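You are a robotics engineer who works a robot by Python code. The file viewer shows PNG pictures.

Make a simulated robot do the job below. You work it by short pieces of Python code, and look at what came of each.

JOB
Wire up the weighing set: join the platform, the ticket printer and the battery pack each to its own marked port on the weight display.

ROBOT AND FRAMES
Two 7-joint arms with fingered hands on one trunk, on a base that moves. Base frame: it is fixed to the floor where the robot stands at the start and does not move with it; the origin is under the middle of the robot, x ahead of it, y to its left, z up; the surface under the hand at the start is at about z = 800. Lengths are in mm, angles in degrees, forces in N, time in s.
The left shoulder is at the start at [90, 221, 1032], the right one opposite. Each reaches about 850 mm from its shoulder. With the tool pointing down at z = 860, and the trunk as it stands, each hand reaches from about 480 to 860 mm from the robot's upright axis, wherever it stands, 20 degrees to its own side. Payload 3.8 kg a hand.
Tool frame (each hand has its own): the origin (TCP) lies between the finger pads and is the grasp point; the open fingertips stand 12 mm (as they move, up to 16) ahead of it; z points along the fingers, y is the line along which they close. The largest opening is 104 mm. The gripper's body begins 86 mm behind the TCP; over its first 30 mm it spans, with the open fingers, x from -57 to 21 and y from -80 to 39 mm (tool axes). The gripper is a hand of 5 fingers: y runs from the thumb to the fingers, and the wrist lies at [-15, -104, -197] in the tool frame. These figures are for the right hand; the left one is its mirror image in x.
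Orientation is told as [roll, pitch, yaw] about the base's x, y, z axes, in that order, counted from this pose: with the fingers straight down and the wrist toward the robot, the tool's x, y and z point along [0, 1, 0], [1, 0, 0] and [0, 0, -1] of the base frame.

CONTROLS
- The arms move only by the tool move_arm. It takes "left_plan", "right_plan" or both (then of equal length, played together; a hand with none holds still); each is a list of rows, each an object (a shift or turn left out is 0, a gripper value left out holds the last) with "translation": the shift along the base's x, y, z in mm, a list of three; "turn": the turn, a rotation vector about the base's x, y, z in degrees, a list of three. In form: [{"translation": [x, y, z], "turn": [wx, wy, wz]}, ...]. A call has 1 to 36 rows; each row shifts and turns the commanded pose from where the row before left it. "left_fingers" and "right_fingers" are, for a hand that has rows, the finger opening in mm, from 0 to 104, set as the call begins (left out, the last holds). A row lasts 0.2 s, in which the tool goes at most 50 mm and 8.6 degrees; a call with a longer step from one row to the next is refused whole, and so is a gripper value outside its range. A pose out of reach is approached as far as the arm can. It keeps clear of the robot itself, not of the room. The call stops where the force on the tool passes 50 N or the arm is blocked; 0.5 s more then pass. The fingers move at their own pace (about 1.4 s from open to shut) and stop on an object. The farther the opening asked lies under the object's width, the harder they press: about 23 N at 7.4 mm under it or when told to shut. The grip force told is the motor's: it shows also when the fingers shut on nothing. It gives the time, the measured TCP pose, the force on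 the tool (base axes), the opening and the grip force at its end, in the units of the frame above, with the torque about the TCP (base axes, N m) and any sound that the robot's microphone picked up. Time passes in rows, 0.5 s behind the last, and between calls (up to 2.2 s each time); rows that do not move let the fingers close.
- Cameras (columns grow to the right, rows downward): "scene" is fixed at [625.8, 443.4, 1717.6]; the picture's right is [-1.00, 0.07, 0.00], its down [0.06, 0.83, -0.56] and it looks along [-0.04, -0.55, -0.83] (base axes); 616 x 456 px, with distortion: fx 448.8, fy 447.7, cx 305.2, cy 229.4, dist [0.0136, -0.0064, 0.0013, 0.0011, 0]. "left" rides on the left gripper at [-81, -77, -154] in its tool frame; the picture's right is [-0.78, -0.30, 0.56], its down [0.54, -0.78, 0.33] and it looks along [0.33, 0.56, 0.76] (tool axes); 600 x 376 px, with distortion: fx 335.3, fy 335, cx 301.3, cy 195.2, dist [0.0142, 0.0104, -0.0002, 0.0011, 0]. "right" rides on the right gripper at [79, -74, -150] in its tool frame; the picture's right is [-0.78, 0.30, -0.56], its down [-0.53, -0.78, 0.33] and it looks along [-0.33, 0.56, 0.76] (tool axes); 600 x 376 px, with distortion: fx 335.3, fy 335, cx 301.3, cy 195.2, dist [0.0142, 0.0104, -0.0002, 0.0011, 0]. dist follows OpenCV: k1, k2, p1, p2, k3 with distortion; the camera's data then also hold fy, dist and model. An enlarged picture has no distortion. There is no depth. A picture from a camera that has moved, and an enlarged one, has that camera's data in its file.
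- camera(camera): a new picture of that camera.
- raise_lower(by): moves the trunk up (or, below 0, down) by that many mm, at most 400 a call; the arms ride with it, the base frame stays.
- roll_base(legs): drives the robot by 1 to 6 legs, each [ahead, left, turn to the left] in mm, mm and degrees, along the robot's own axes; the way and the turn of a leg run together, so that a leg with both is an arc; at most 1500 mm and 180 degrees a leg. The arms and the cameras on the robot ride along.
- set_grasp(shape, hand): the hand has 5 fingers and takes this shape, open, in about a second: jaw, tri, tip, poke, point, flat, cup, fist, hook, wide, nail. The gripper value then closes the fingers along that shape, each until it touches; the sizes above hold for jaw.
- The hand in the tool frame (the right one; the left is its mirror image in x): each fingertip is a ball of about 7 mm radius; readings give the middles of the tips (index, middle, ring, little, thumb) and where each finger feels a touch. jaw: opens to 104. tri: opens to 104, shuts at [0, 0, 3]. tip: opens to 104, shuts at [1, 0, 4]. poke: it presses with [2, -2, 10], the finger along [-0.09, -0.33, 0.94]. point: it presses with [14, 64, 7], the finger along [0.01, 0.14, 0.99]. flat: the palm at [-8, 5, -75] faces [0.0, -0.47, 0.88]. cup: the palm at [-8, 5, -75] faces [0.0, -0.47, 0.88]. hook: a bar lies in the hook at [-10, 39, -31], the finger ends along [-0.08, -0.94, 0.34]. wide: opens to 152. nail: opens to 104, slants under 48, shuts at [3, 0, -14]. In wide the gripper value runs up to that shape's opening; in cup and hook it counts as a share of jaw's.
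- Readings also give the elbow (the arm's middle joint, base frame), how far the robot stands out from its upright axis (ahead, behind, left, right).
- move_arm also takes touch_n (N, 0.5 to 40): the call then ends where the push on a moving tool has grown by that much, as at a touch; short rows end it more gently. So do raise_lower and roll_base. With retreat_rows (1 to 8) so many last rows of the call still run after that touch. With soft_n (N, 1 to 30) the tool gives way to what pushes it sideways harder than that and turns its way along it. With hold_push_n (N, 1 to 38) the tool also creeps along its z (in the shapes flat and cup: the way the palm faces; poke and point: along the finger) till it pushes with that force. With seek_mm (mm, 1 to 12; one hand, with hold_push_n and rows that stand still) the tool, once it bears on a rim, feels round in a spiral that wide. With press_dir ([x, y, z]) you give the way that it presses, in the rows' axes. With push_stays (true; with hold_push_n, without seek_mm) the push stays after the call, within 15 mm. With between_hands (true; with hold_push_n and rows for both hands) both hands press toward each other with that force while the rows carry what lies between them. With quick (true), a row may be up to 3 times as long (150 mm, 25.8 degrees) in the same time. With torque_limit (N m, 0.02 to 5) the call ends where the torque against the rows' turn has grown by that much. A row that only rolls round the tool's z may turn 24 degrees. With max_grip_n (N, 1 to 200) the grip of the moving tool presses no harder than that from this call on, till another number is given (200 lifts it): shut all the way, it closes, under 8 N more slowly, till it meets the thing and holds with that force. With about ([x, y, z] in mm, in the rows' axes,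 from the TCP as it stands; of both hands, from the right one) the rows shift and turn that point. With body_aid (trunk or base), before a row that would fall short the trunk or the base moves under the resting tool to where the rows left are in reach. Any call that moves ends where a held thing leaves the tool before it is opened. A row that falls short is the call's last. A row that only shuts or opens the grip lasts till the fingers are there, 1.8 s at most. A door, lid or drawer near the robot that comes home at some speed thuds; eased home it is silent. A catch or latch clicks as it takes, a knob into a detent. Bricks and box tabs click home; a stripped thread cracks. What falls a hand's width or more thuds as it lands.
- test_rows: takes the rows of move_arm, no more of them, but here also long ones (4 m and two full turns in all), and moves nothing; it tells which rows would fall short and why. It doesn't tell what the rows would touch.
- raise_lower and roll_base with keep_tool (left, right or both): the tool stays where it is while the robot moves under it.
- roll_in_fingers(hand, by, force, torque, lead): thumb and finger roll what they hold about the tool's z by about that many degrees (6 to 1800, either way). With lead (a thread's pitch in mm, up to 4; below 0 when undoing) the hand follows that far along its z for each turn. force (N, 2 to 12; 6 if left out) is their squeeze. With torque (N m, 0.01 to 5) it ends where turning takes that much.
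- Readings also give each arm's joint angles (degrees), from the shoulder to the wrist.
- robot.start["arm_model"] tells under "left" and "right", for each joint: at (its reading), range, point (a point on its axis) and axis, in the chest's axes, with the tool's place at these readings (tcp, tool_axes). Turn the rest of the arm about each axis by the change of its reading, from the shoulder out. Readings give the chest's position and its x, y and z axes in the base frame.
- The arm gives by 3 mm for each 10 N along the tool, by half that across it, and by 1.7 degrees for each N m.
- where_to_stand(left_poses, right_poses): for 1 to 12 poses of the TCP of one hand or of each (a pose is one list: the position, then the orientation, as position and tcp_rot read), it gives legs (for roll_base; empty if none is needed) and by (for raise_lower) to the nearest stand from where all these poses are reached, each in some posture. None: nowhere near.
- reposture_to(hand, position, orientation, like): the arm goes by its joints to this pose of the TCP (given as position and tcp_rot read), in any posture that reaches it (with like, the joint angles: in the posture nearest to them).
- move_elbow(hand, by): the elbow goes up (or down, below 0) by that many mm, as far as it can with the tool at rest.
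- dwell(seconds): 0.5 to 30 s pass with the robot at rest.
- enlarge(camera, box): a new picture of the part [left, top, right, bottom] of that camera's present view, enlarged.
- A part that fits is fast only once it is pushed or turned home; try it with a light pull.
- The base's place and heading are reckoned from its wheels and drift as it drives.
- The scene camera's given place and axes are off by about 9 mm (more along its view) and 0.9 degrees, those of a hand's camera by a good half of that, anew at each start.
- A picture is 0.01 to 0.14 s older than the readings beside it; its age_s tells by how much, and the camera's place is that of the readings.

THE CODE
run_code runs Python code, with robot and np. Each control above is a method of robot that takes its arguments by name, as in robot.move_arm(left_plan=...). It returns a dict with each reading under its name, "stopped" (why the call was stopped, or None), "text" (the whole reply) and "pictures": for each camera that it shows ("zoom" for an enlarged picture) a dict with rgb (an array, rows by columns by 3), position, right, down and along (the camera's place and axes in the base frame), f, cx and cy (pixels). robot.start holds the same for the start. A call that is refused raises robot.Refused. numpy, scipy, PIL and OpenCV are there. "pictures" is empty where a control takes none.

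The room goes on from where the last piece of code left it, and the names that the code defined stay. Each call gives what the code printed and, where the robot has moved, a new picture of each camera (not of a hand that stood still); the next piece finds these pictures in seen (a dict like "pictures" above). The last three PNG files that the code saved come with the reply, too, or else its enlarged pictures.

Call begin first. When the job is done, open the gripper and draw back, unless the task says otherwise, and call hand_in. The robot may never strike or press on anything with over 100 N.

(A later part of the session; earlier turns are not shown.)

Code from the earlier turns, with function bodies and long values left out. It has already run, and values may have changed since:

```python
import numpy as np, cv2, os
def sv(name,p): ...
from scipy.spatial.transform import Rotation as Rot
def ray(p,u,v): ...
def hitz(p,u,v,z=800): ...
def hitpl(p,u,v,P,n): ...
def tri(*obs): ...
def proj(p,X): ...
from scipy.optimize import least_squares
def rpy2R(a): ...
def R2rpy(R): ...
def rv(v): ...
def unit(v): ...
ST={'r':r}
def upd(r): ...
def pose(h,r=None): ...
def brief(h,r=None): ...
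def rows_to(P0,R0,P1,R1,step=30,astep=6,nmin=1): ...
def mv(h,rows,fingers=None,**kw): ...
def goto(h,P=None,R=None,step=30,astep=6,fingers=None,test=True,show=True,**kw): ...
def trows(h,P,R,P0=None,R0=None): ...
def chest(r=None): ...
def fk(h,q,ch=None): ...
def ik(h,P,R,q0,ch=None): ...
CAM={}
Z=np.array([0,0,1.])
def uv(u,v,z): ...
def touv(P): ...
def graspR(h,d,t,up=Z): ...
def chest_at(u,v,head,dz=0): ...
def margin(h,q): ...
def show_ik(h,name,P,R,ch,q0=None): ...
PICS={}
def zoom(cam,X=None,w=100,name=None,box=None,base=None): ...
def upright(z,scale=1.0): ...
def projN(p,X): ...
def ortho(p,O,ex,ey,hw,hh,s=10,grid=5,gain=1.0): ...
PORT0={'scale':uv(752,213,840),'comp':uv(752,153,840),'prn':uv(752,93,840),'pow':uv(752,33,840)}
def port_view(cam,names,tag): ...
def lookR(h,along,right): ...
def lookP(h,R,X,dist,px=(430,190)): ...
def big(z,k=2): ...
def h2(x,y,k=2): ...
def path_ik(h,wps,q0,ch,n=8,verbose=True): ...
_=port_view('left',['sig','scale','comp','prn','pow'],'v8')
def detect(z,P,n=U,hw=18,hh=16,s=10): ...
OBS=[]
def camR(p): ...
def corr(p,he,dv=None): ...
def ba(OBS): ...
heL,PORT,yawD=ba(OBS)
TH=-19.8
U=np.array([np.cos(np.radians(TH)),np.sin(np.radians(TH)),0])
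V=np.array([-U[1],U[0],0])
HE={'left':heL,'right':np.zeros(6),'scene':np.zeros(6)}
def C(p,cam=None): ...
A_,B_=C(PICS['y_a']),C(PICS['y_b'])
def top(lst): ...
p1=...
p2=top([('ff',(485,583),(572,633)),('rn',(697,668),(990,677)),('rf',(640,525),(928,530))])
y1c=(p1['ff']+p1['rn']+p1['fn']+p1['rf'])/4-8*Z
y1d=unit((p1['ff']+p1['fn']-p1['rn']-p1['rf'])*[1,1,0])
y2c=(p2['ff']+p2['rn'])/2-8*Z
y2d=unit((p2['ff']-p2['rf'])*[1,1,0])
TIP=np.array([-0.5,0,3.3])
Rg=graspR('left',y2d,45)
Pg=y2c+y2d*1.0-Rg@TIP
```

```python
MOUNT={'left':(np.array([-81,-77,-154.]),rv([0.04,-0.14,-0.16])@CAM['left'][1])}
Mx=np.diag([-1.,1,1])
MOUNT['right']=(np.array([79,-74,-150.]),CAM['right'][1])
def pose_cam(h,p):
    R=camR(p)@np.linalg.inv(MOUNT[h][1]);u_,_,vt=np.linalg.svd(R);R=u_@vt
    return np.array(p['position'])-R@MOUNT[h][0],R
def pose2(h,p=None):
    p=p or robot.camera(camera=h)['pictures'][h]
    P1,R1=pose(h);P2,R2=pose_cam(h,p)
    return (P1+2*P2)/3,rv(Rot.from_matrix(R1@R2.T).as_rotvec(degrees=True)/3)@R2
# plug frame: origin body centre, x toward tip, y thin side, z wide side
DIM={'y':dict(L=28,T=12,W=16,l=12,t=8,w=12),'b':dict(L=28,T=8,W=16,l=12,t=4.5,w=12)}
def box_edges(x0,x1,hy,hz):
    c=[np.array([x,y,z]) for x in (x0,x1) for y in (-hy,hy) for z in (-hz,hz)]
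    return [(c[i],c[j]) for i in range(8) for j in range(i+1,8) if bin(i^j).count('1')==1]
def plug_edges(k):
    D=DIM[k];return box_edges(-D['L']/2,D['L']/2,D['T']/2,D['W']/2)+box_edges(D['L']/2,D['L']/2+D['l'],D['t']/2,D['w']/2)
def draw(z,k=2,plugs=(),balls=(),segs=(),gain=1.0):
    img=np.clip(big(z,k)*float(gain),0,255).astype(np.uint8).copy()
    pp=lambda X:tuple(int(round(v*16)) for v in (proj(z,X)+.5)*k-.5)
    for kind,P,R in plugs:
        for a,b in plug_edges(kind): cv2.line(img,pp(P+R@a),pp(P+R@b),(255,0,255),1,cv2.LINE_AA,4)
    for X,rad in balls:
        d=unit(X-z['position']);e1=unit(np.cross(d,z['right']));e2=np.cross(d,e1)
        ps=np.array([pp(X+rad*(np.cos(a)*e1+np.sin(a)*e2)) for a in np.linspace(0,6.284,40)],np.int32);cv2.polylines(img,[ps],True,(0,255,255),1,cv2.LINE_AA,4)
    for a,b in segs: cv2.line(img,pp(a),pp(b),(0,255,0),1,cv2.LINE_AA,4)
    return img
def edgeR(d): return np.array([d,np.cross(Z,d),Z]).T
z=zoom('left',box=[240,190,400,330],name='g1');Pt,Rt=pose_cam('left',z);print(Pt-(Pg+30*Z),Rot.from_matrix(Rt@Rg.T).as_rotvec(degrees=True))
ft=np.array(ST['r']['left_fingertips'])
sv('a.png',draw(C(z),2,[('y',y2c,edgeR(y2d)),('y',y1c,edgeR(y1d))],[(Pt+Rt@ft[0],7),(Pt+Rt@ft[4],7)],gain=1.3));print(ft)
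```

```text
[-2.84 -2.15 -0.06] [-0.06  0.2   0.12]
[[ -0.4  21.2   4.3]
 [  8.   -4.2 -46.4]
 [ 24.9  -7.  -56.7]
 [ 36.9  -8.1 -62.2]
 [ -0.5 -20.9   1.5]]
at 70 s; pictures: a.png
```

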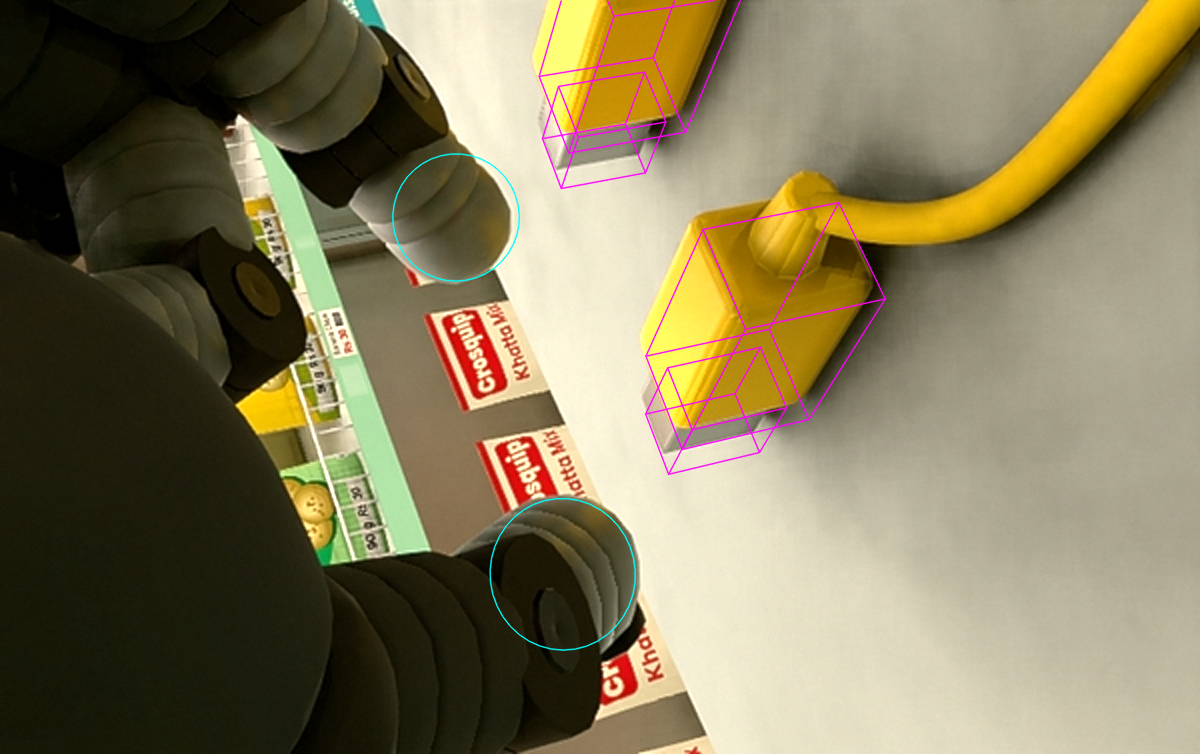

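```python
from scipy.spatial import ConvexHull
DIM['y'].update(rr=1.2,s0=3.6,s1=2.5,sl=10);DIM['b'].update(rr=1.2,s0=3.2,s1=2.5,sl=10)
_sp=[unit([np.cos(a)*np.cos(b),np.sin(a)*np.cos(b),np.sin(b)]) for a in np.linspace(0,np.pi/2,4) for b in np.linspace(0,np.pi/2,4)[:3]]+[np.array([0,0,1.])]
_sp=np.array(_sp)
def ring(x,r,n=20): a=np.linspace(0,2*np.pi,n,endpoint=False);return np.c_[np.full(n,x),r*np.cos(a),r*np.sin(a)]
def parts(D):
    if 'R' in D: body=np.vstack([ring(-D['L']/2,D['R']-D['rr']),ring(-D['L']/2+D['rr'],D['R']),ring(D['L']/2-D['rr'],D['R']),ring(D['L']/2,D['R']-D['rr'])])
    else:
        h=np.array([D['L'],D['T'],D['W']])/2-D['rr']
        body=np.vstack([(h+_sp*D['rr'])*[a,b,c] for a in(-1,1) for b in(-1,1) for c in(-1,1)])
    return [body,np.vstack([ring(-D['L']/2,D['s0']),ring(-D['L']/2-D['sl'],D['s1'])])]
def cmask(z,k):
    a=z['rgb'].astype(float);a=cv2.GaussianBlur(a,(0,0),0.8);R_,G_,B_=a[...,0],a[...,1],a[...,2]
    if k=='y': m=(B_<0.42*R_)&(G_>0.5*R_)&(G_<0.95*R_)&(R_>45)
    if k=='b': m=(B_>1.45*R_+6)&(B_>1.15*G_)&(B_>22)
    if k=='r': m=(R_>1.9*G_)&(R_>1.9*B_)&(R_>35)
    m=cv2.morphologyEx(m.astype(np.uint8),cv2.MORPH_OPEN,np.ones((3,3)));return m
def bpts(z,k,step=2):
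    m=cmask(z,k);cs,_=cv2.findContours(m,cv2.RETR_LIST,cv2.CHAIN_APPROX_NONE);cs=[c[::step,0] for c in cs if len(c)>30]
    if not cs: return np.zeros((0,2))
    p=np.vstack(cs).astype(float);H,W=m.shape
    return p[(p[:,0]>2)&(p[:,1]>2)&(p[:,0]<W-3)&(p[:,1]<H-3)]
def sdist(z,pts,P,R,prt):
    ds=[]
    for v in prt:
        e=ConvexHull(projN(z,P+v@R.T)).equations;ds.append((pts@e[:,:2].T+e[:,2]).max(1))
    return (np.min(ds,0)+0.5)*((P-z['position'])@z['along'])/z['f']
def fitplug(zs,k,P,R,sp=(3,3,3),sr=(5,5,5),extra=None,gates=(2.5,1.0,0.5),D=None):
    # sp, sr: priors in the plug's own axes
    prt=parts(D or DIM[k]);allp=[bpts(z,k) for z in zs];x=np.zeros(6)
    def PR(x): return P+R@x[:3],R@rv(x[3:])
    for g in gates:
        sel=[p[np.abs(sdist(z,p,*PR(x),prt))<g] for z,p in zip(zs,allp)]
        def f(x):
            Pn,Rn=PR(x);res=[]
            for z,p in zip(zs,sel):
                if len(p): d=sdist(z,p,Pn,Rn,prt);c=g/3;res.append(np.sign(d)*c*np.sqrt(np.log1p((d/c)**2))/0.12*np.sqrt(25/max(len(p),25)))
            res+=[x[:3]/np.array(sp),x[3:]/np.array(sr)]
            if extra: res.append(extra(Pn,Rn))
            return np.concatenate(res)
        s=least_squares(f,x,diff_step=None,x_scale=1.0,jac='2-point');x=s.x
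    sd=np.sqrt(np.diag(np.linalg.inv(s.jac.T@s.jac)))
    Pn,Rn=PR(x);rms=[round(float(np.sqrt(np.mean(sdist(z,p,Pn,Rn,prt)**2))),2) if len(p) else None for z,p in zip(zs,sel)]
    print('fit dx',x,'sd',sd,'n',[len(p) for p in sel],'rms',rms)
    return Pn,Rn
def drawfit(z,k,P,R,kk=2,gain=1.2,balls=(),segs=(),tip=True):
    img=draw(z,kk,(),balls,segs,gain);D=DIM[k];prt=parts(D)
    if tip:
        if 'R' in D: prt=prt+[np.vstack([ring(D['L']/2,D['t']/2),ring(D['L']/2+D['l'],D['t']/2)])]
        else: prt=prt+[np.array([e[0] for e in plug_edges(k)[12:]]+[e[1] for e in plug_edges(k)[12:]])]
    for v in prt:
        q=(projN(z,P+v@R.T)+.5)*kk-.5;q=q[ConvexHull(q).vertices];cv2.polylines(img,[np.round(q*16).astype(np.int32)],True,(255,0,255),1,cv2.LINE_AA,4)
    for p in bpts(z,k,4): cv2.circle(img,tuple(int(v) for v in (p+.5)*kk-.5),1,(0,255,0),-1)
    return img
G=C(PICS['g1'])
Pf,Rf=fitplug([G],'y',y2c,edgeR(y2d),sp=(3,3,1),sr=(.3,.3,4));print(touv(Pf),touv(Rf[:,0]));sv('a.png',drawfit(G,'y',Pf,Rf))
Pa,Ra=fitplug([B_],'y',y1c,edgeR(y1d),sp=(3,3,1),sr=(.3,.3,4));sv('b.png',drawfit(B_,'y',Pa,Ra))
```

```text
fit dx [-4.95  0.15  2.36  0.17  0.25 -0.42] sd [0.7  0.33 0.33 0.28 0.24 0.3 ] n [161] rms [0.2]
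[620.77 452.01 810.15] [ 0.24  0.97 -0.  ]
fit dx [-0.03  1.78  1.8   0.29 -0.01  1.1 ] sd [0.06 0.23 0.58 0.29 0.28 0.3 ] n [281] rms [0.45]
at 70 s; pictures: a.png, b.png
```

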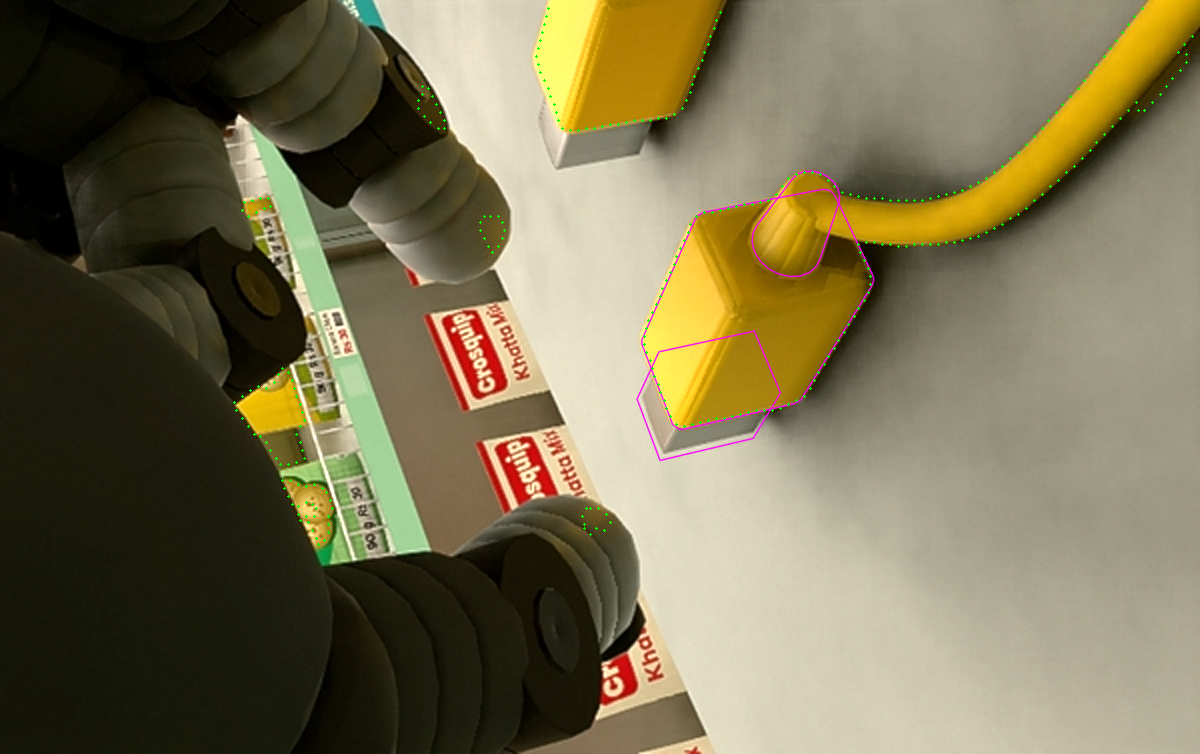

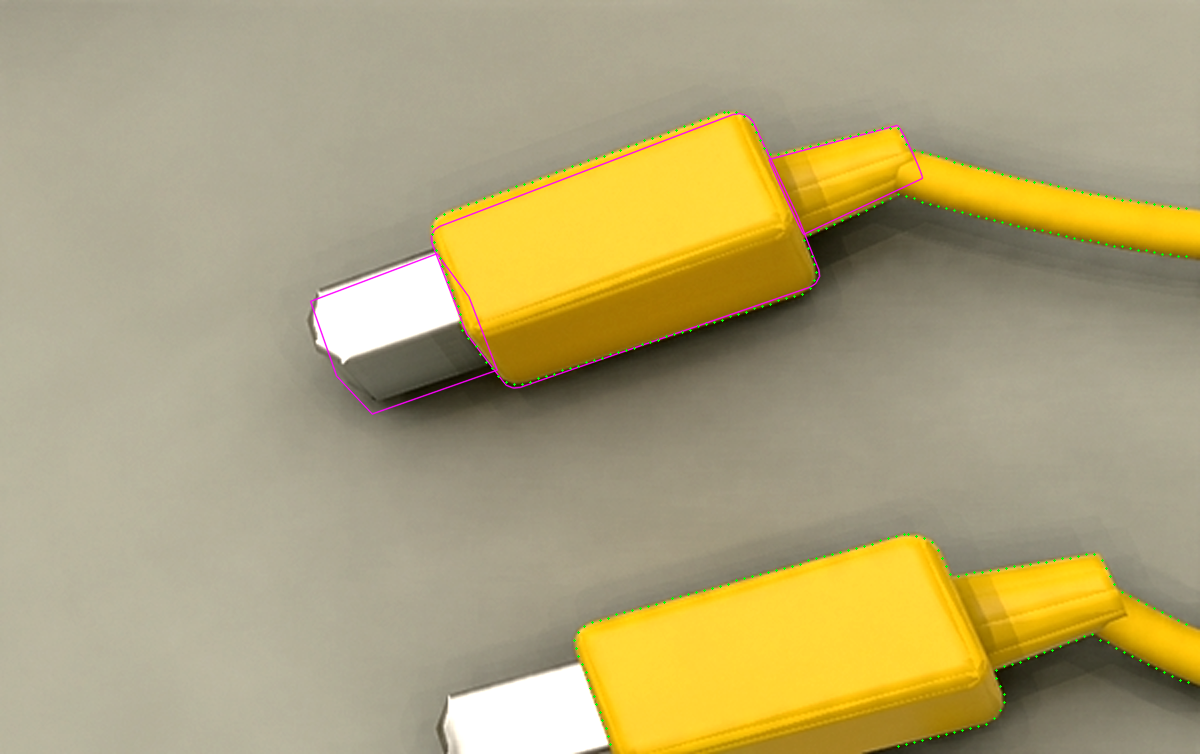

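```python
def numjac(f,h=0.02):
    def J(x):
        return np.array([(f(x+h*e)-f(x-h*e))/(2*h) for e in np.eye(len(x))]).T
    return J
def irls(fdata,fprior,x,gates=(2.5,1.2,0.6,0.35),it=4):
    for g in gates:
        for _ in range(it):
            ds=fdata(x);w=np.concatenate([np.where(np.abs(d)<g,(1-(d/g)**2),0)/0.12*np.sqrt(25/max((np.abs(d)<g).sum(),25)) for d in ds])
            f=lambda x:np.r_[w*np.concatenate(fdata(x)),fprior(x)]
            J=numjac(f)(x);x=x-np.linalg.lstsq(J,f(x),rcond=None)[0]
    ds=fdata(x)
    return x,np.sqrt(np.diag(np.linalg.inv(J.T@J))),[(int((np.abs(d)<g).sum()),round(float(np.sqrt(np.mean(d[np.abs(d)<g]**2))),2)) for d in ds]
def near(z,k,P,R,prt,g=4):
    p=bpts(z,k);return p[np.abs(sdist(z,p,P,R,prt))<g]
def fitdims(k,zs,plugs,keys):
    D0=dict(DIM[k]);prt=parts(D0);pp=[[near(z,k,c,edgeR(d),prt) for c,d in plugs] for z in zs];n=len(keys)
    def un(x):
        D=dict(D0);
        for i,a in enumerate(keys): D[a]=D0[a]+x[i]
        PR=[(c+x[n+4*i:n+4*i+3],edgeR(rv([0,0,x[n+4*i+3]])@d)) for i,(c,d) in enumerate(plugs)]
        m=n+4*len(plugs);return D,PR,[corr(z,np.zeros(6),x[m+6*i:m+6*i+6]) for i,z in enumerate(zs)]
    def fd(x):
        D,PR,zz=un(x);prt=parts(D)
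        return [sdist(z,p,P,R,prt) for z,ps in zip(zz,pp) for p,(P,R) in zip(ps,PR) if len(p)>10]
    def fp(x):
        m=n+4*len(plugs);return np.r_[x[:n]/1.5,x[n:m]/5,x[m:]/np.tile([.8,.8,.8,.15,.15,.15],len(zs))]
    x,sd,st=irls(fd,fp,np.zeros(n+4*len(plugs)+6*len(zs)));D,PR,zz=un(x)
    print({a:round(D[a],2) for a in keys},sd[:n],st)
    for P,R in PR: print(touv(P),touv(R[:,0]))
    return D,PR,zz
D,PR,zz=fitdims('y',[A_,B_,G],[(y1c,y1d),(y2c,y2d)],['L','T','W','rr','s0','s1','sl'])
DIM['y'].update(D)
sv('a.png',drawfit(zz[1],'y',*PR[0]));sv('b.png',drawfit(zz[0],'y',*PR[1]))
```

```text
{'L': np.float64(27.96), 'T': np.float64(13.11), 'W': np.float64(16.97), 'rr': np.float64(1.85), 's0': np.float64(3.99), 's1': np.float64(2.88), 'sl': np.float64(10.09)} [0.15 0.08 0.13 0.1  0.07 0.06 0.11] [(187, 0.13), (210, 0.08), (278, 0.09), (234, 0.1), (85, 0.12), (158, 0.11)]
[661.38 446.01 808.99] [0.25 0.97 0.  ]
[622.47 456.11 809.03] [0.24 0.97 0.  ]
at 70 s; pictures: a.png, b.png
```

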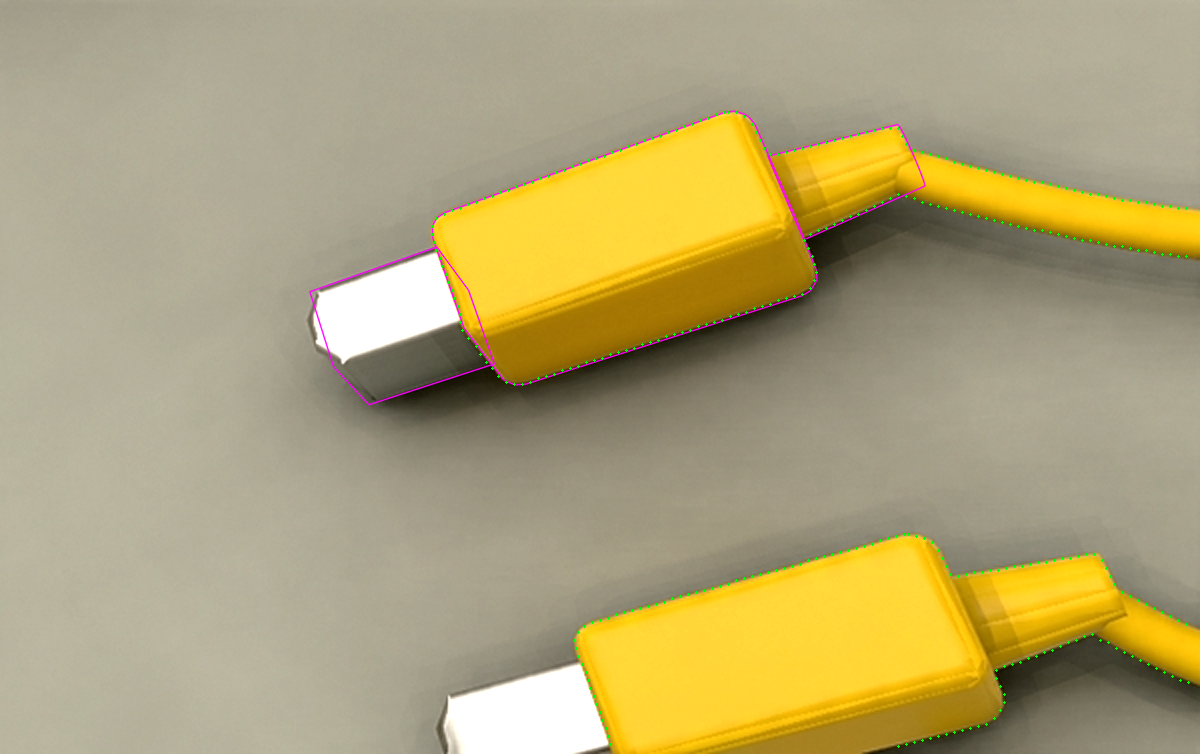

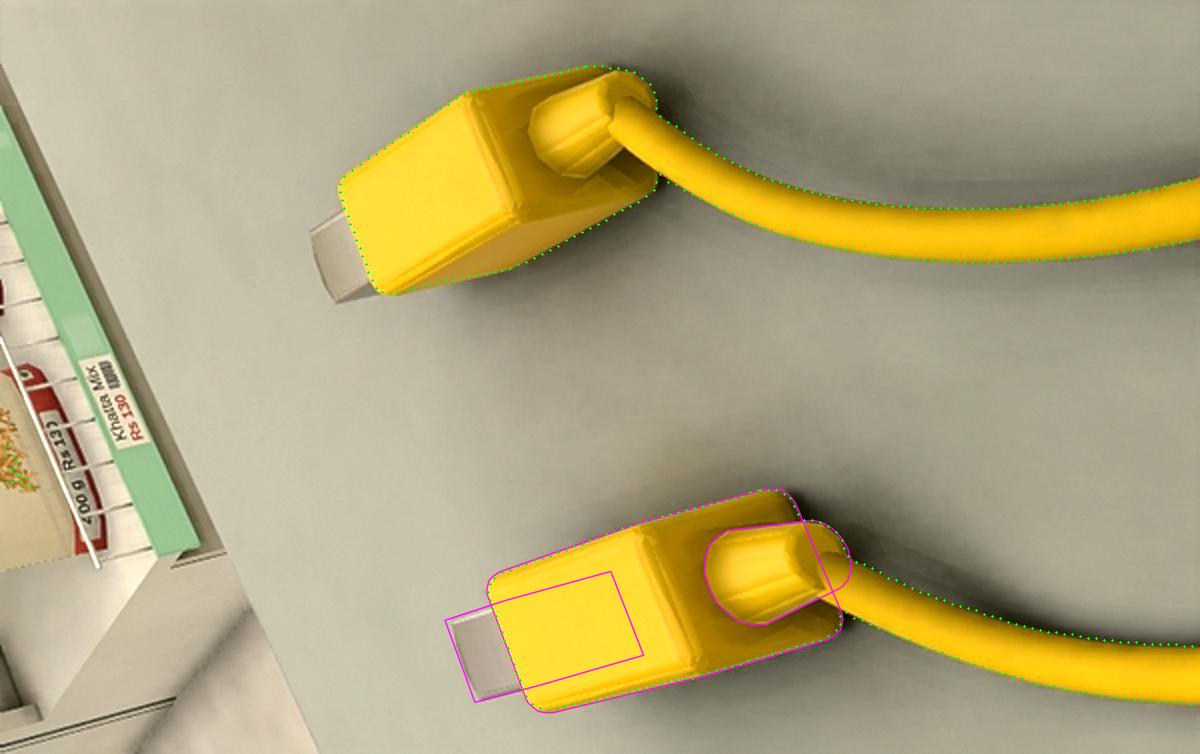

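```python
def fitplug(zs,k,P,R,sp=(3,3,3),sr=(5,5,5),extra=None,gates=(2.5,1.2,0.6,0.35)):
    prt=parts(DIM[k]);pp=[near(z,k,P,R,prt,gates[0]+1.5) for z in zs]
    PR=lambda x:(P+R@x[:3],R@rv(x[3:]))
    fd=lambda x:[sdist(z,p,*PR(x),prt) for z,p in zip(zs,pp) if len(p)>5]
    fp=lambda x:np.r_[x[:3]/np.array(sp),x[3:]/np.array(sr),extra(*PR(x)) if extra else []]
    x,sd,st=irls(fd,fp,np.zeros(6),gates);print('fit dx',x,'sd',sd,st);return PR(x)
y1c,y1d=PR[0][0],PR[0][1][:,0];y2c,y2d=PR[1][0],PR[1][1][:,0]
Pf,Rf=fitplug([G],'y',y2c,edgeR(y2d),sp=(1.5,1.5,1),sr=(.3,.3,2));print(touv(Pf),touv(Rf[:,0]))
Pt,Rt=pose_cam('left',PICS['g1'])
Rg=graspR('left',Rf[:,0]*[1,1,0],45);Pg=Pf+Rf[:,0]*1.5-Rg@TIP
d=Pg-Pt;w=Rot.from_matrix(Rg@Rt.T).as_rotvec(degrees=True);print(touv(d),w)
def rel(h,d,w=(0,0,0),n=1,fingers=None,**kw):
    r=mv(h,[{'translation':(np.array(d,float)/n).tolist(),'turn':(np.array(w,float)/n).tolist()}]*n,fingers,**kw);return r
r=rel('left',[d[0],d[1],-10],w,2)
r=rel('left',[0,0,d[2]+10+3],n=6,touch_n=2);brief('left')
z=zoom('left',box=[240,190,400,330],name='g2');Pt,Rt=pose_cam('left',z);G2=C(z)
Pf,Rf=fitplug([G2],'y',Pf,Rf,sp=(1.5,1.5,1),sr=(.3,.3,2));print('plug-tips in plug axes',Rf.T@(Pt+Rt@TIP-Pf))
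ft=np.array(ST['r']['left_fingertips'])
sv('a.png',drawfit(G2,'y',Pf,Rf,balls=[(Pt+Rt@ft[0],7),(Pt+Rt@ft[4],7)]))
```

```text
fit dx [-0.68 -1.04 -0.69  0.08  0.2   0.1 ] sd [0.5  0.22 0.23 0.27 0.21 0.24] [(159, 0.1)]
[623.31 455.19 808.34] [ 0.24  0.97 -0.  ]
[  3.28   1.88 -29.4 ] [ 0.06 -0.2  -0.66]
left t 72.3 stop: stopped in row 6 (left hand): the force on the tool changed by as much as was asked; the commanded pose now lies on the row's line, as far along as the tool got P [742.7, 219.5, 818.8] rpy [45.1, 0.2, -34.1] F [-0.7, 0.9, 1.7] w 28.8 gf 0.0 q [52.1, 58.6, -36.6, 110.0, 16.7, -78.4, 8.0] elb [390.9, 429.1, 916.8]
    {'left_touch': [[-3.0, 32.3, -12.4], None, None, None, None]}
fit dx [1.98 0.21 0.32 0.02 0.38 0.48] sd [0.53 0.24 0.19 0.27 0.2  0.25] [(160, 0.12)]
plug-tips in plug axes [ 0.22 -1.03  7.02]
at 72 s; pictures: scene, left, a.png
```

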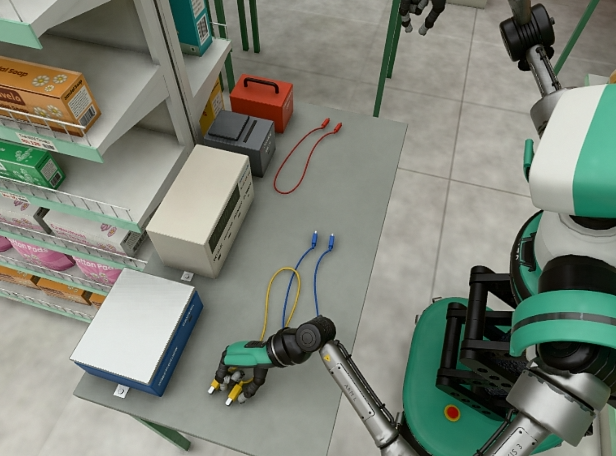

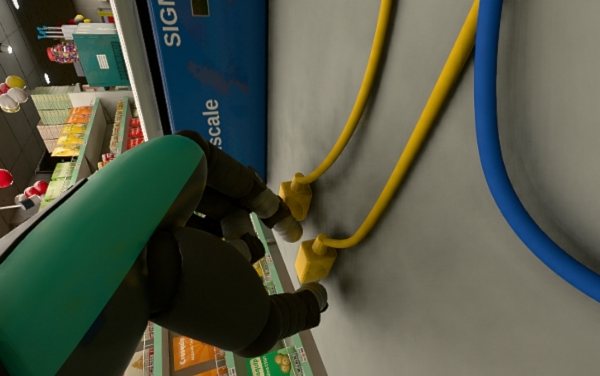

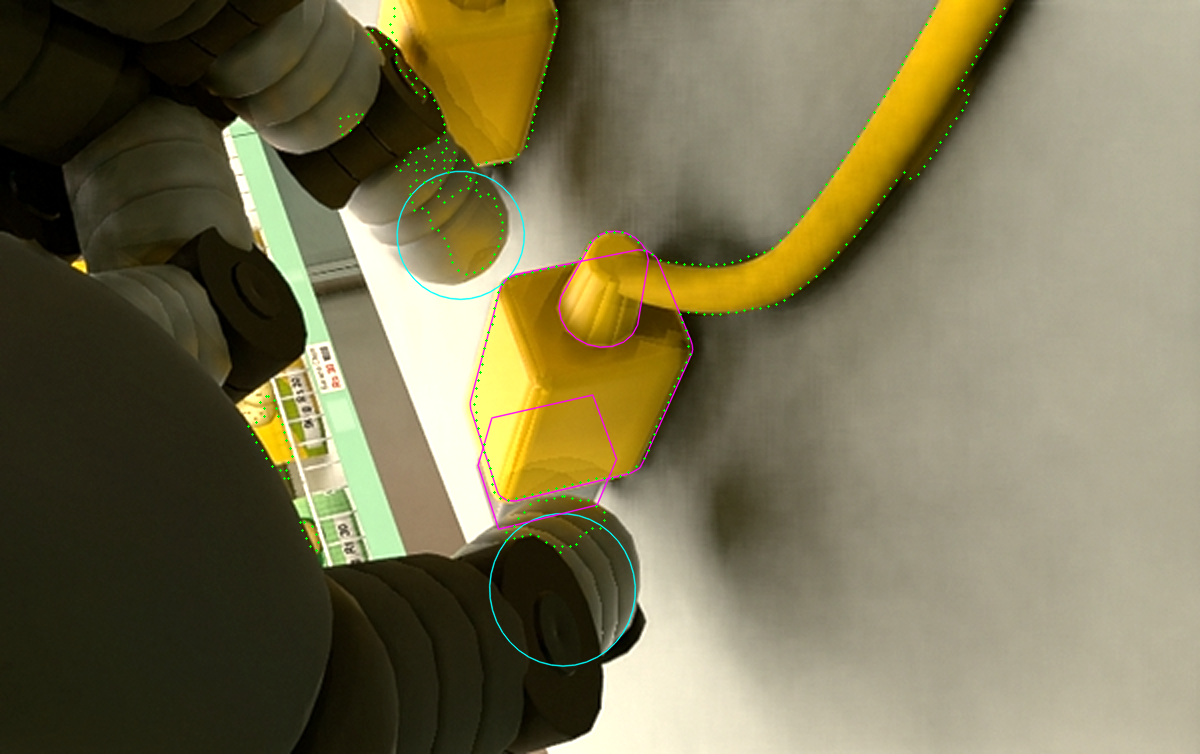

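```python
print(ft)
r=rel('left',Rf[:,1]*2.5+Rf[:,0]*1.0+Z*1,n=2,fingers=21);r=rel('left',[0,0,0],n=2)
r=rel('left',[0,0,-7.5],n=5,touch_n=2);brief('left')
z=zoom('left',box=[240,190,400,330],name='g3');Pt,Rt=pose_cam('left',z);G2=C(z)
Pf,Rf=fitplug([G2],'y',Pf,Rf,sp=(1.5,1.5,1),sr=(.3,.3,2));print('plug-tips in plug axes',Rf.T@(Pt+Rt@TIP-Pf))
ft=np.array(ST['r']['left_fingertips']);print(ft)
sv('a.png',drawfit(G2,'y',Pf,Rf,balls=[(Pt+Rt@ft[0],7),(Pt+Rt@ft[4],7)]))
```

```text
[[ -0.2  19.    4.4]
 [  8.   -4.2 -46.4]
 [ 24.9  -7.  -56.7]
 [ 36.9  -8.1 -62.2]
 [  0.1 -22.2   1.6]]
left t 75.9 stop: None P [740.1, 222.4, 811.2] rpy [45.1, 0.3, -34.1] F [-0.2, 0.9, 0.6] w 23.0 gf 0.0 q [51.0, 59.2, -36.5, 110.2, 16.4, -77.6, 8.7] elb [389.2, 433.7, 913.4]
    {'left_touch': [[-2.6, 17.7, 12.1], None, None, None, None]}
fit dx [ 1.27 -0.43  0.25  0.05 -0.1   2.19] sd [0.58 0.27 0.19 0.28 0.19 0.28] [(109, 0.14)]
plug-tips in plug axes [2.12 1.38 0.53]
[[ -1.4  16.9   4. ]
 [  8.4  -3.9 -47.6]
 [ 24.5  -7.6 -56.4]
 [ 36.8  -9.2 -61.4]
 [  0.2 -19.2   2.9]]
at 76 s; pictures: scene, left, a.png
```

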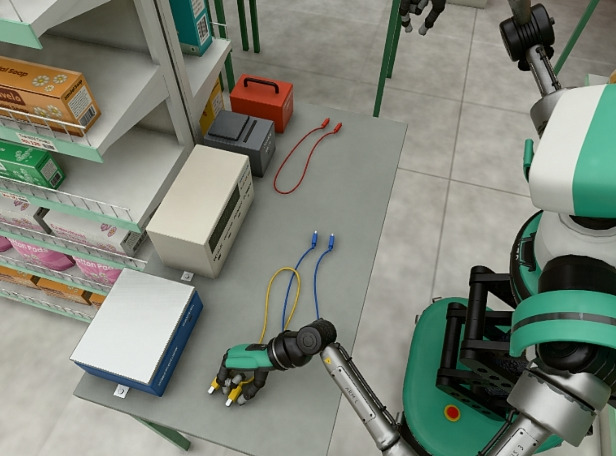

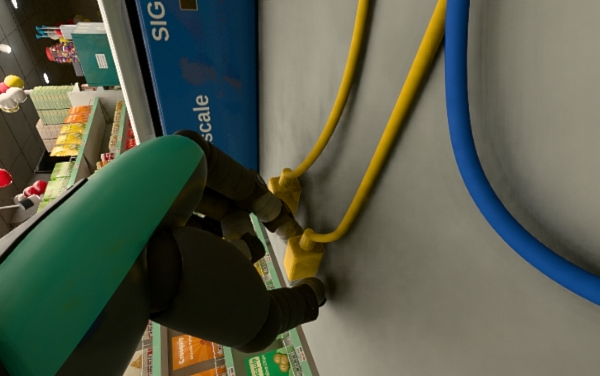

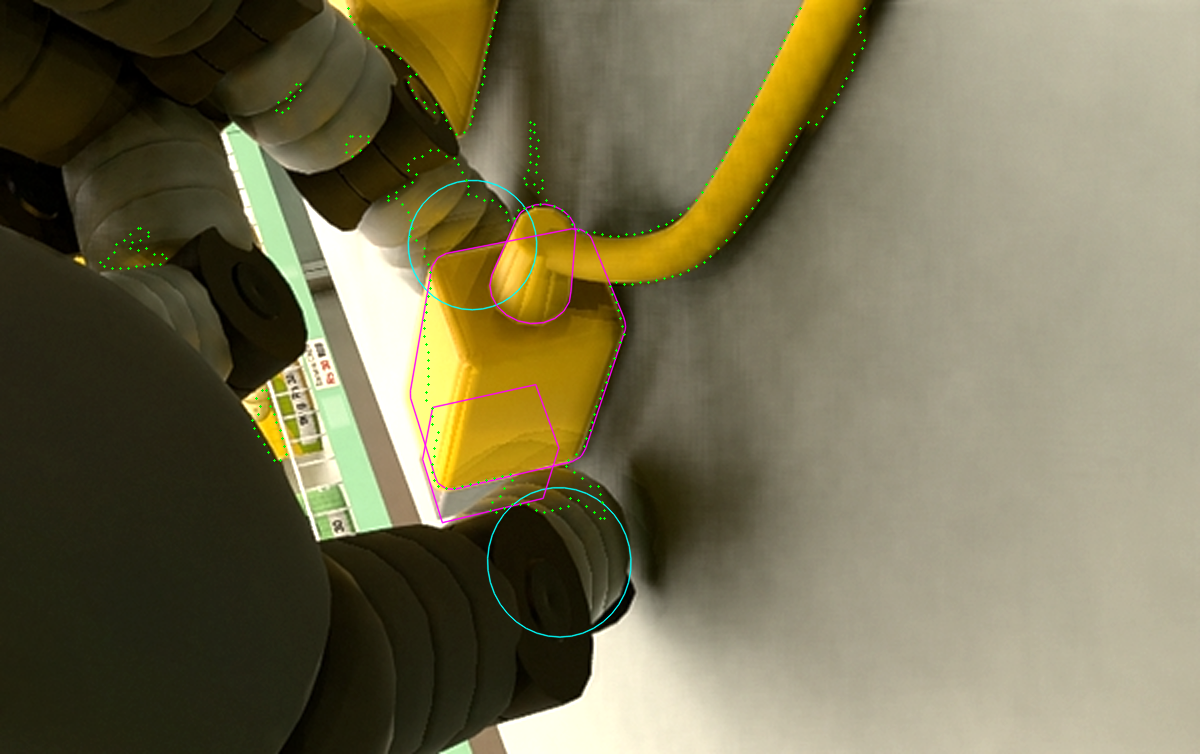

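```python
r=rel('left',Z*0.6-Rf[:,1]*1.0,n=1)
r=mv('left',[{}]*6,fingers=0);brief('left');print(r['left_fingertips'])
r=rel('left',[0,0,40],n=8);brief('left')
def inhand(h,k,P,R,name=None,box=None,sp=(2,1,2),sr=(3,6,3)):
    # P,R: plug pose in the tool frame (guess); returns the fitted one
    box=box or ([250,205,370,315] if h=='left' else [230,205,350,315])
    z=zoom(h,box=box,name=name);Pt,Rt=pose_cam(h,z);G=C(z)
    Pf,Rf=fitplug([G],k,Pt+Rt@P,Rt@R,sp=sp,sr=sr)
    return Rt.T@(Pf-Pt),Rt.T@Rf,drawfit(G,k,Pf,Rf)
Rn={'left':graspR('left',U,45).T@edgeR(U),'right':graspR('right',U,45).T@edgeR(U)}
Ph,Rh,img=inhand('left','y',TIP-Rn['left'][:,0]*2,Rn['left']);sv('a.png',img)
print(Ph,Rot.from_matrix(Rn['left'].T@Rh).as_rotvec(degrees=True))
```

```text
left t 78.7 stop: None P [741.4, 221.1, 814.6] rpy [45.1, 0.0, -34.0] F [0.21, 0.14, 1.85] w 12.1 gf 13.0 q [51.3, 59.0, -36.5, 110.2, 16.2, -77.7, 8.5] elb [386.6, 432.0, 914.5]
    {'left_touch': [[-5.6, 7.7, 5.8], None, None, None, [-0.8, -6.1, 2.0]]}
[[-5.4, 10.5, 2.9], [8.2, -2.6, -58.6], [25.2, -3.7, -64.1], [36.7, -5.6, -70.4], [-0.1, -10.1, 2.6]]
left t 81.1 stop: None P [741.9, 220.6, 851.4] rpy [44.9, 0.3, -34.0] F [-0.4, 0.4, -0.4] w 11.0 gf 10.0 q [55.1, 58.9, -34.5, 111.3, 20.0, -81.9, 4.9] elb [396.7, 428.4, 921.5]
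    {'left_touch': [[-1.3, 7.5, 3.2], None, None, None, [-2.1, -6.1, 2.3]]}
fit dx [-1.23 -1.61 -0.84  1.98 -2.49  1.61] sd [0.58 0.27 0.19 0.76 0.26 0.47] [(137, 0.12)]
[-3.38  1.61  1.61] [ 1.98 -2.49  1.61]
at 81 s; pictures: scene, left, a.png
```

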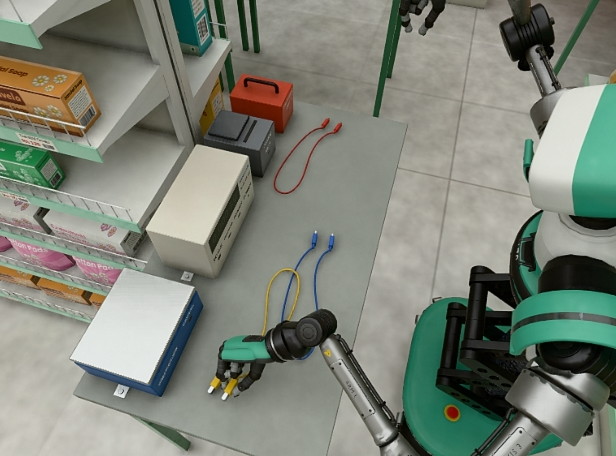

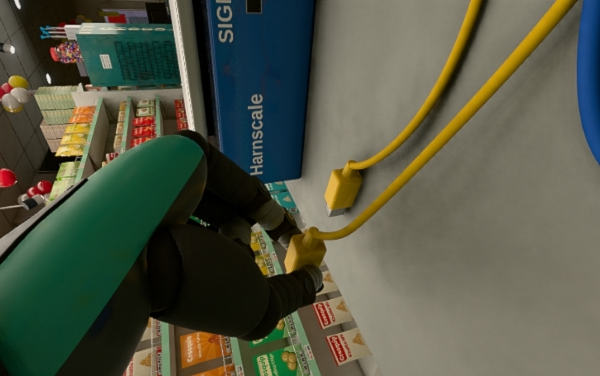

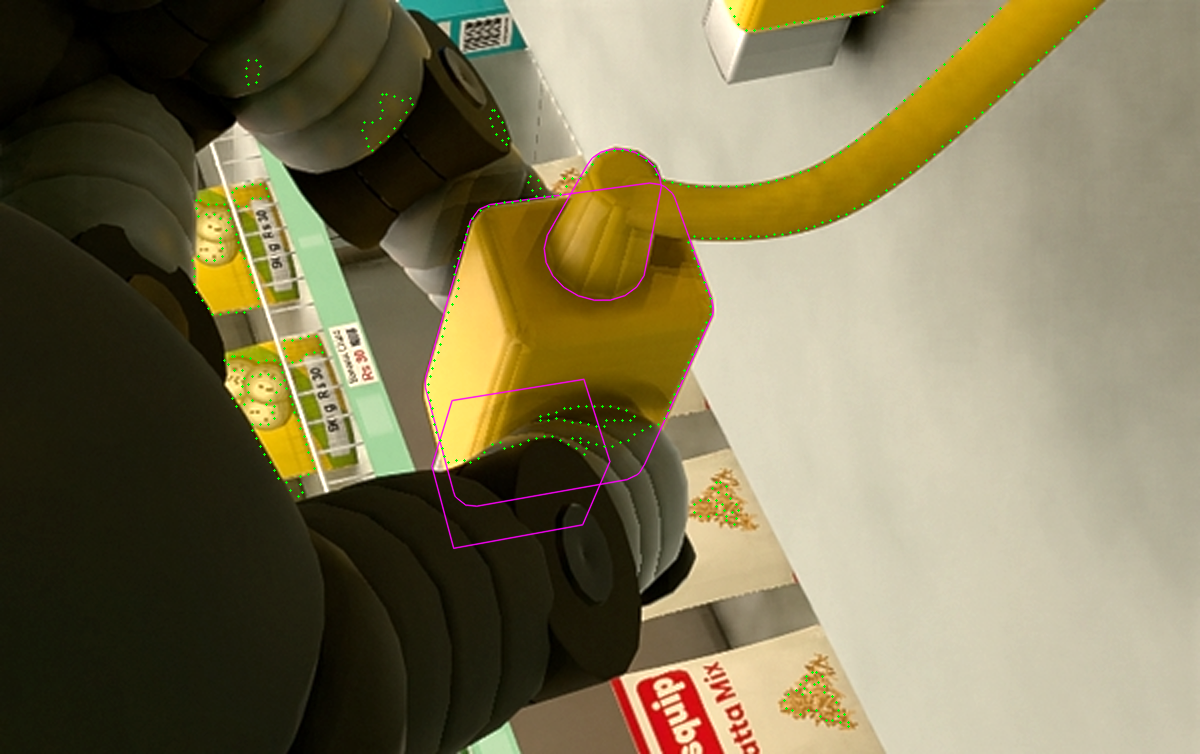

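```python
Rflat={'left':np.array([U,Z,-V]).T,'right':np.array([U,-Z,V]).T}   # plug axes when rolled
def tcp_for(h,Pplug,Rplug,Ph,Rh):
    R=Rplug@Rh.T;return Pplug-R@Ph,R
r=rel('left',[0,0,55],n=4)
Pw,Rw=tcp_for('left',PORT['sig']-U*(26+45)+Z*40,Rflat['left'],Ph,Rh);print(touv(Pw));print(trows('left',Pw,Rw))
r=goto('left',Pw,Rw,step=15,astep=5)
Ph,Rh,img=inhand('left','y',Ph,Rh);sv('a.png',img)
print(Ph,Rot.from_matrix(Rn['left'].T@Rh).as_rotvec(degrees=True))
```

```text
[685.03 349.47 887.45]
every row is in reach
left fingertips at the last pose, as now bent (base frame): [[765.0, 99.0, 876.0], [715.0, 62.0, 893.0], [717.0, 44.0, 894.0], [718.0, 31.0, 895.0], [766.0, 98.0, 899.0]]
left t 88.0 stop: None P [761.5, 96.1, 885.4] rpy [5.0, 87.7, -147.5] F [0.3, -0.9, -1.1] w 11.8 gf 10.0 q [87.7, 35.7, -71.5, 90.5, 23.8, -102.4, -89.1] elb [472.3, 299.8, 964.4]
    {'left_touch': [[0.6, 6.2, 2.5], None, None, None, [-0.9, -7.1, 3.4]]}
   err [-1.41 -0.67 -2.05] rot 0.32
fit dx [ 0.96  0.23  0.35  2.38 -1.33 -5.44] sd [0.61 0.34 0.21 0.65 0.25 0.4 ] [(119, 0.14)]
[-2.43  1.37  1.99] [ 4.5  -3.69 -3.8 ]
at 88 s; pictures: scene, left, a.png
```

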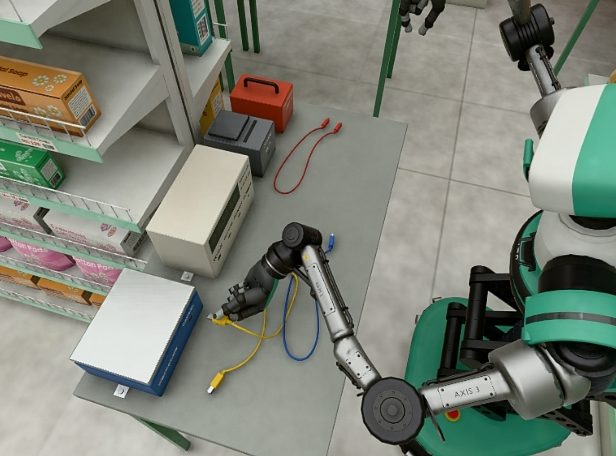

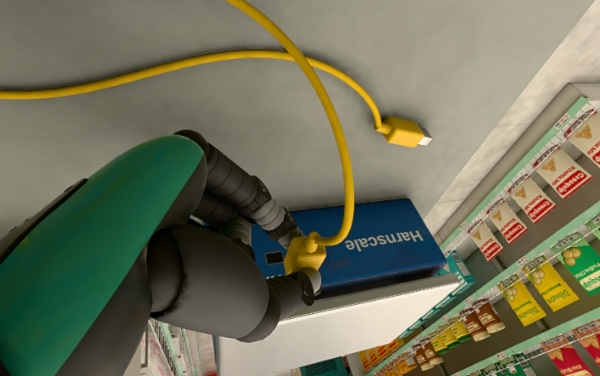

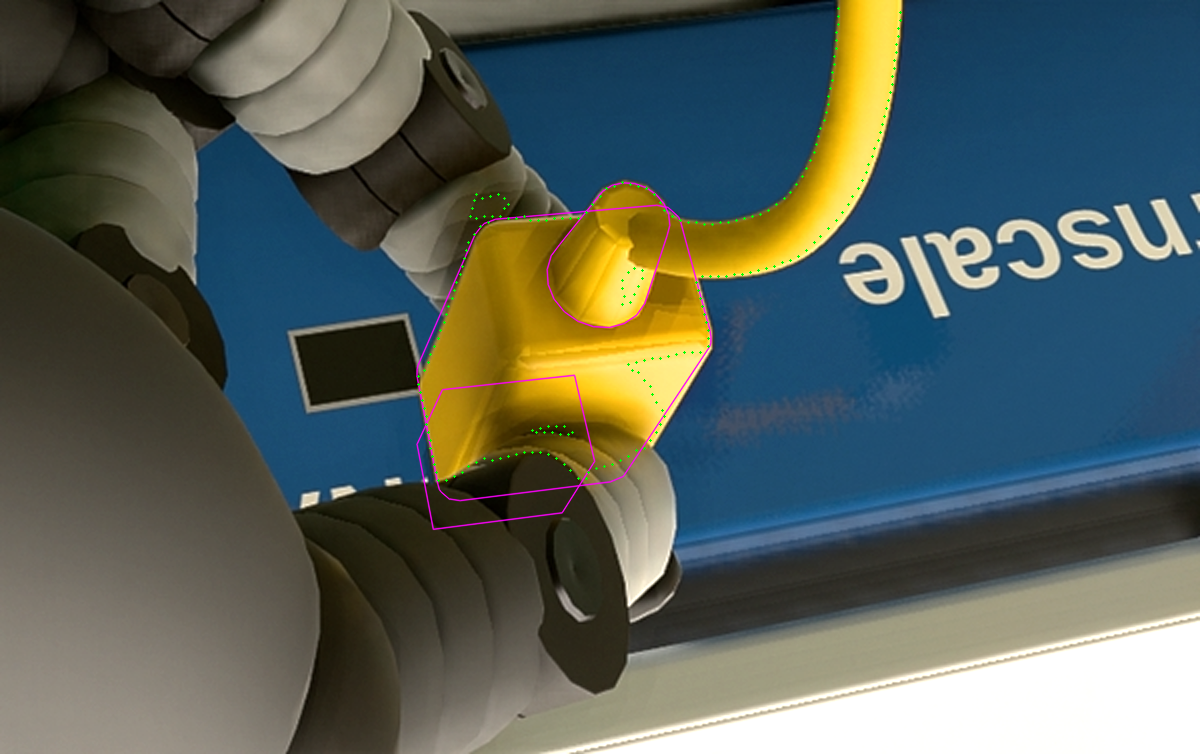

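```python
def cmask(z,k):
    a=z['rgb'].astype(float);a=cv2.GaussianBlur(a,(0,0),0.8);R_,G_,B_=a[...,0],a[...,1],a[...,2]
    if k=='y': m=((B_<0.42*R_)|((R_>225)&(B_<0.72*R_)))&(G_>0.5*R_)&(G_<0.98*R_)&(R_>45)
    if k=='b': m=(B_>1.45*R_+6)&(B_>1.15*G_)&(B_>22)
    if k=='r': m=(R_>1.9*G_)&(R_>1.9*B_)&(R_>35)
    return cv2.morphologyEx(m.astype(np.uint8),cv2.MORPH_OPEN,np.ones((3,3)))
def port_segs(n,k='y',m=0.0):
    P=PORT[n];hw,hh={'y':(6.6,4.6),'b':(6.6,2.85)}[k];hw+=m;hh+=m
    c=[P+V*a*hw+Z*b*hh for a,b in[(-1,-1),(1,-1),(1,1),(-1,1)]];return [(c[i],c[(i+1)%4]) for i in range(4)]
zs=zoom('scene',box=[180,295,250,347],name='s1');print(zs['f'])
Pt,Rt=pose2('left')
sv('a.png',drawfit(zs,'y',Pt+Rt@Ph,Rt@Rh,segs=port_segs('sig')))
```

```text
3930.8
at 88 s; pictures: a.png
```

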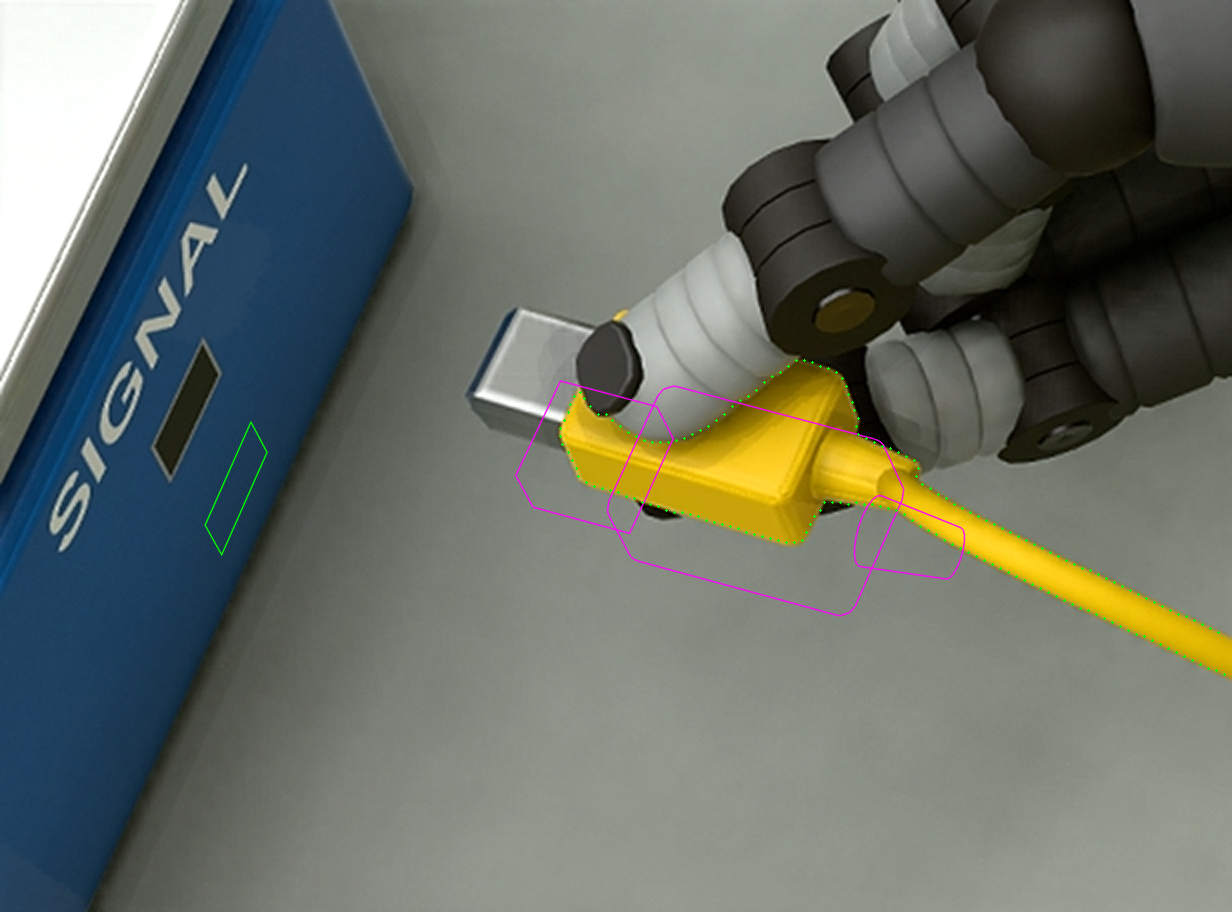

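```python
def fitcam(obs,he0,sig=(9,9,12,.9,.9,.9),w=1.0):
    f=lambda x:np.concatenate([(proj(corr(z,x),X)-px)/z['f']*np.linalg.norm(X-z['position'])/w for z,X,px in obs]+[(x-he0)/np.array(sig)])
    s=least_squares(f,he0);print('cam',s.x,'res mm',s.fun[:-6]*w);return s.x
HE['scene']=fitcam([(zs,PORT['sig'],np.array(h2(186,410)))],np.zeros(6),w=.3)
base=C(robot.camera(camera='scene')['pictures']['scene'],'scene');ims=[];sobs=[]
for n in ['sig','scale','comp','prn','pow','data','out']:
    z=zoom('scene',PORT[n],80,'s_'+n,base=base);ims.append(ortho(C(z),PORT[n],-V,Z,15,20,6,gain=1.3))
    d=detect(C(z),PORT[n],hw=20,hh=25)
    if d is not None: print(n,touv(d[0]-PORT[n]),np.round(d[1],1));sobs.append((z,PORT[n],proj(C(z),d[0])))
sv('a.png',np.hstack(ims))
```

```text
cam [ 1.54  2.35 -0.17 -0.38  0.24 -0.15] res mm [0. 0.]
sig [-0.   -0.   -0.11] [ 13.2   8.8 112.8]
scale [-0.1  -4.97 -7.18] [ 13.4   9.6 123.1]
comp [ -0.16  -7.66 -10.39] [13.9  6.  79. ]
prn [ -0.22 -10.49 -13.32] [13.8  6.  78.7]
pow [ -0.29 -14.06 -17.03] [ 6.8  6.6 34.3]
at 88 s; pictures: a.png
```

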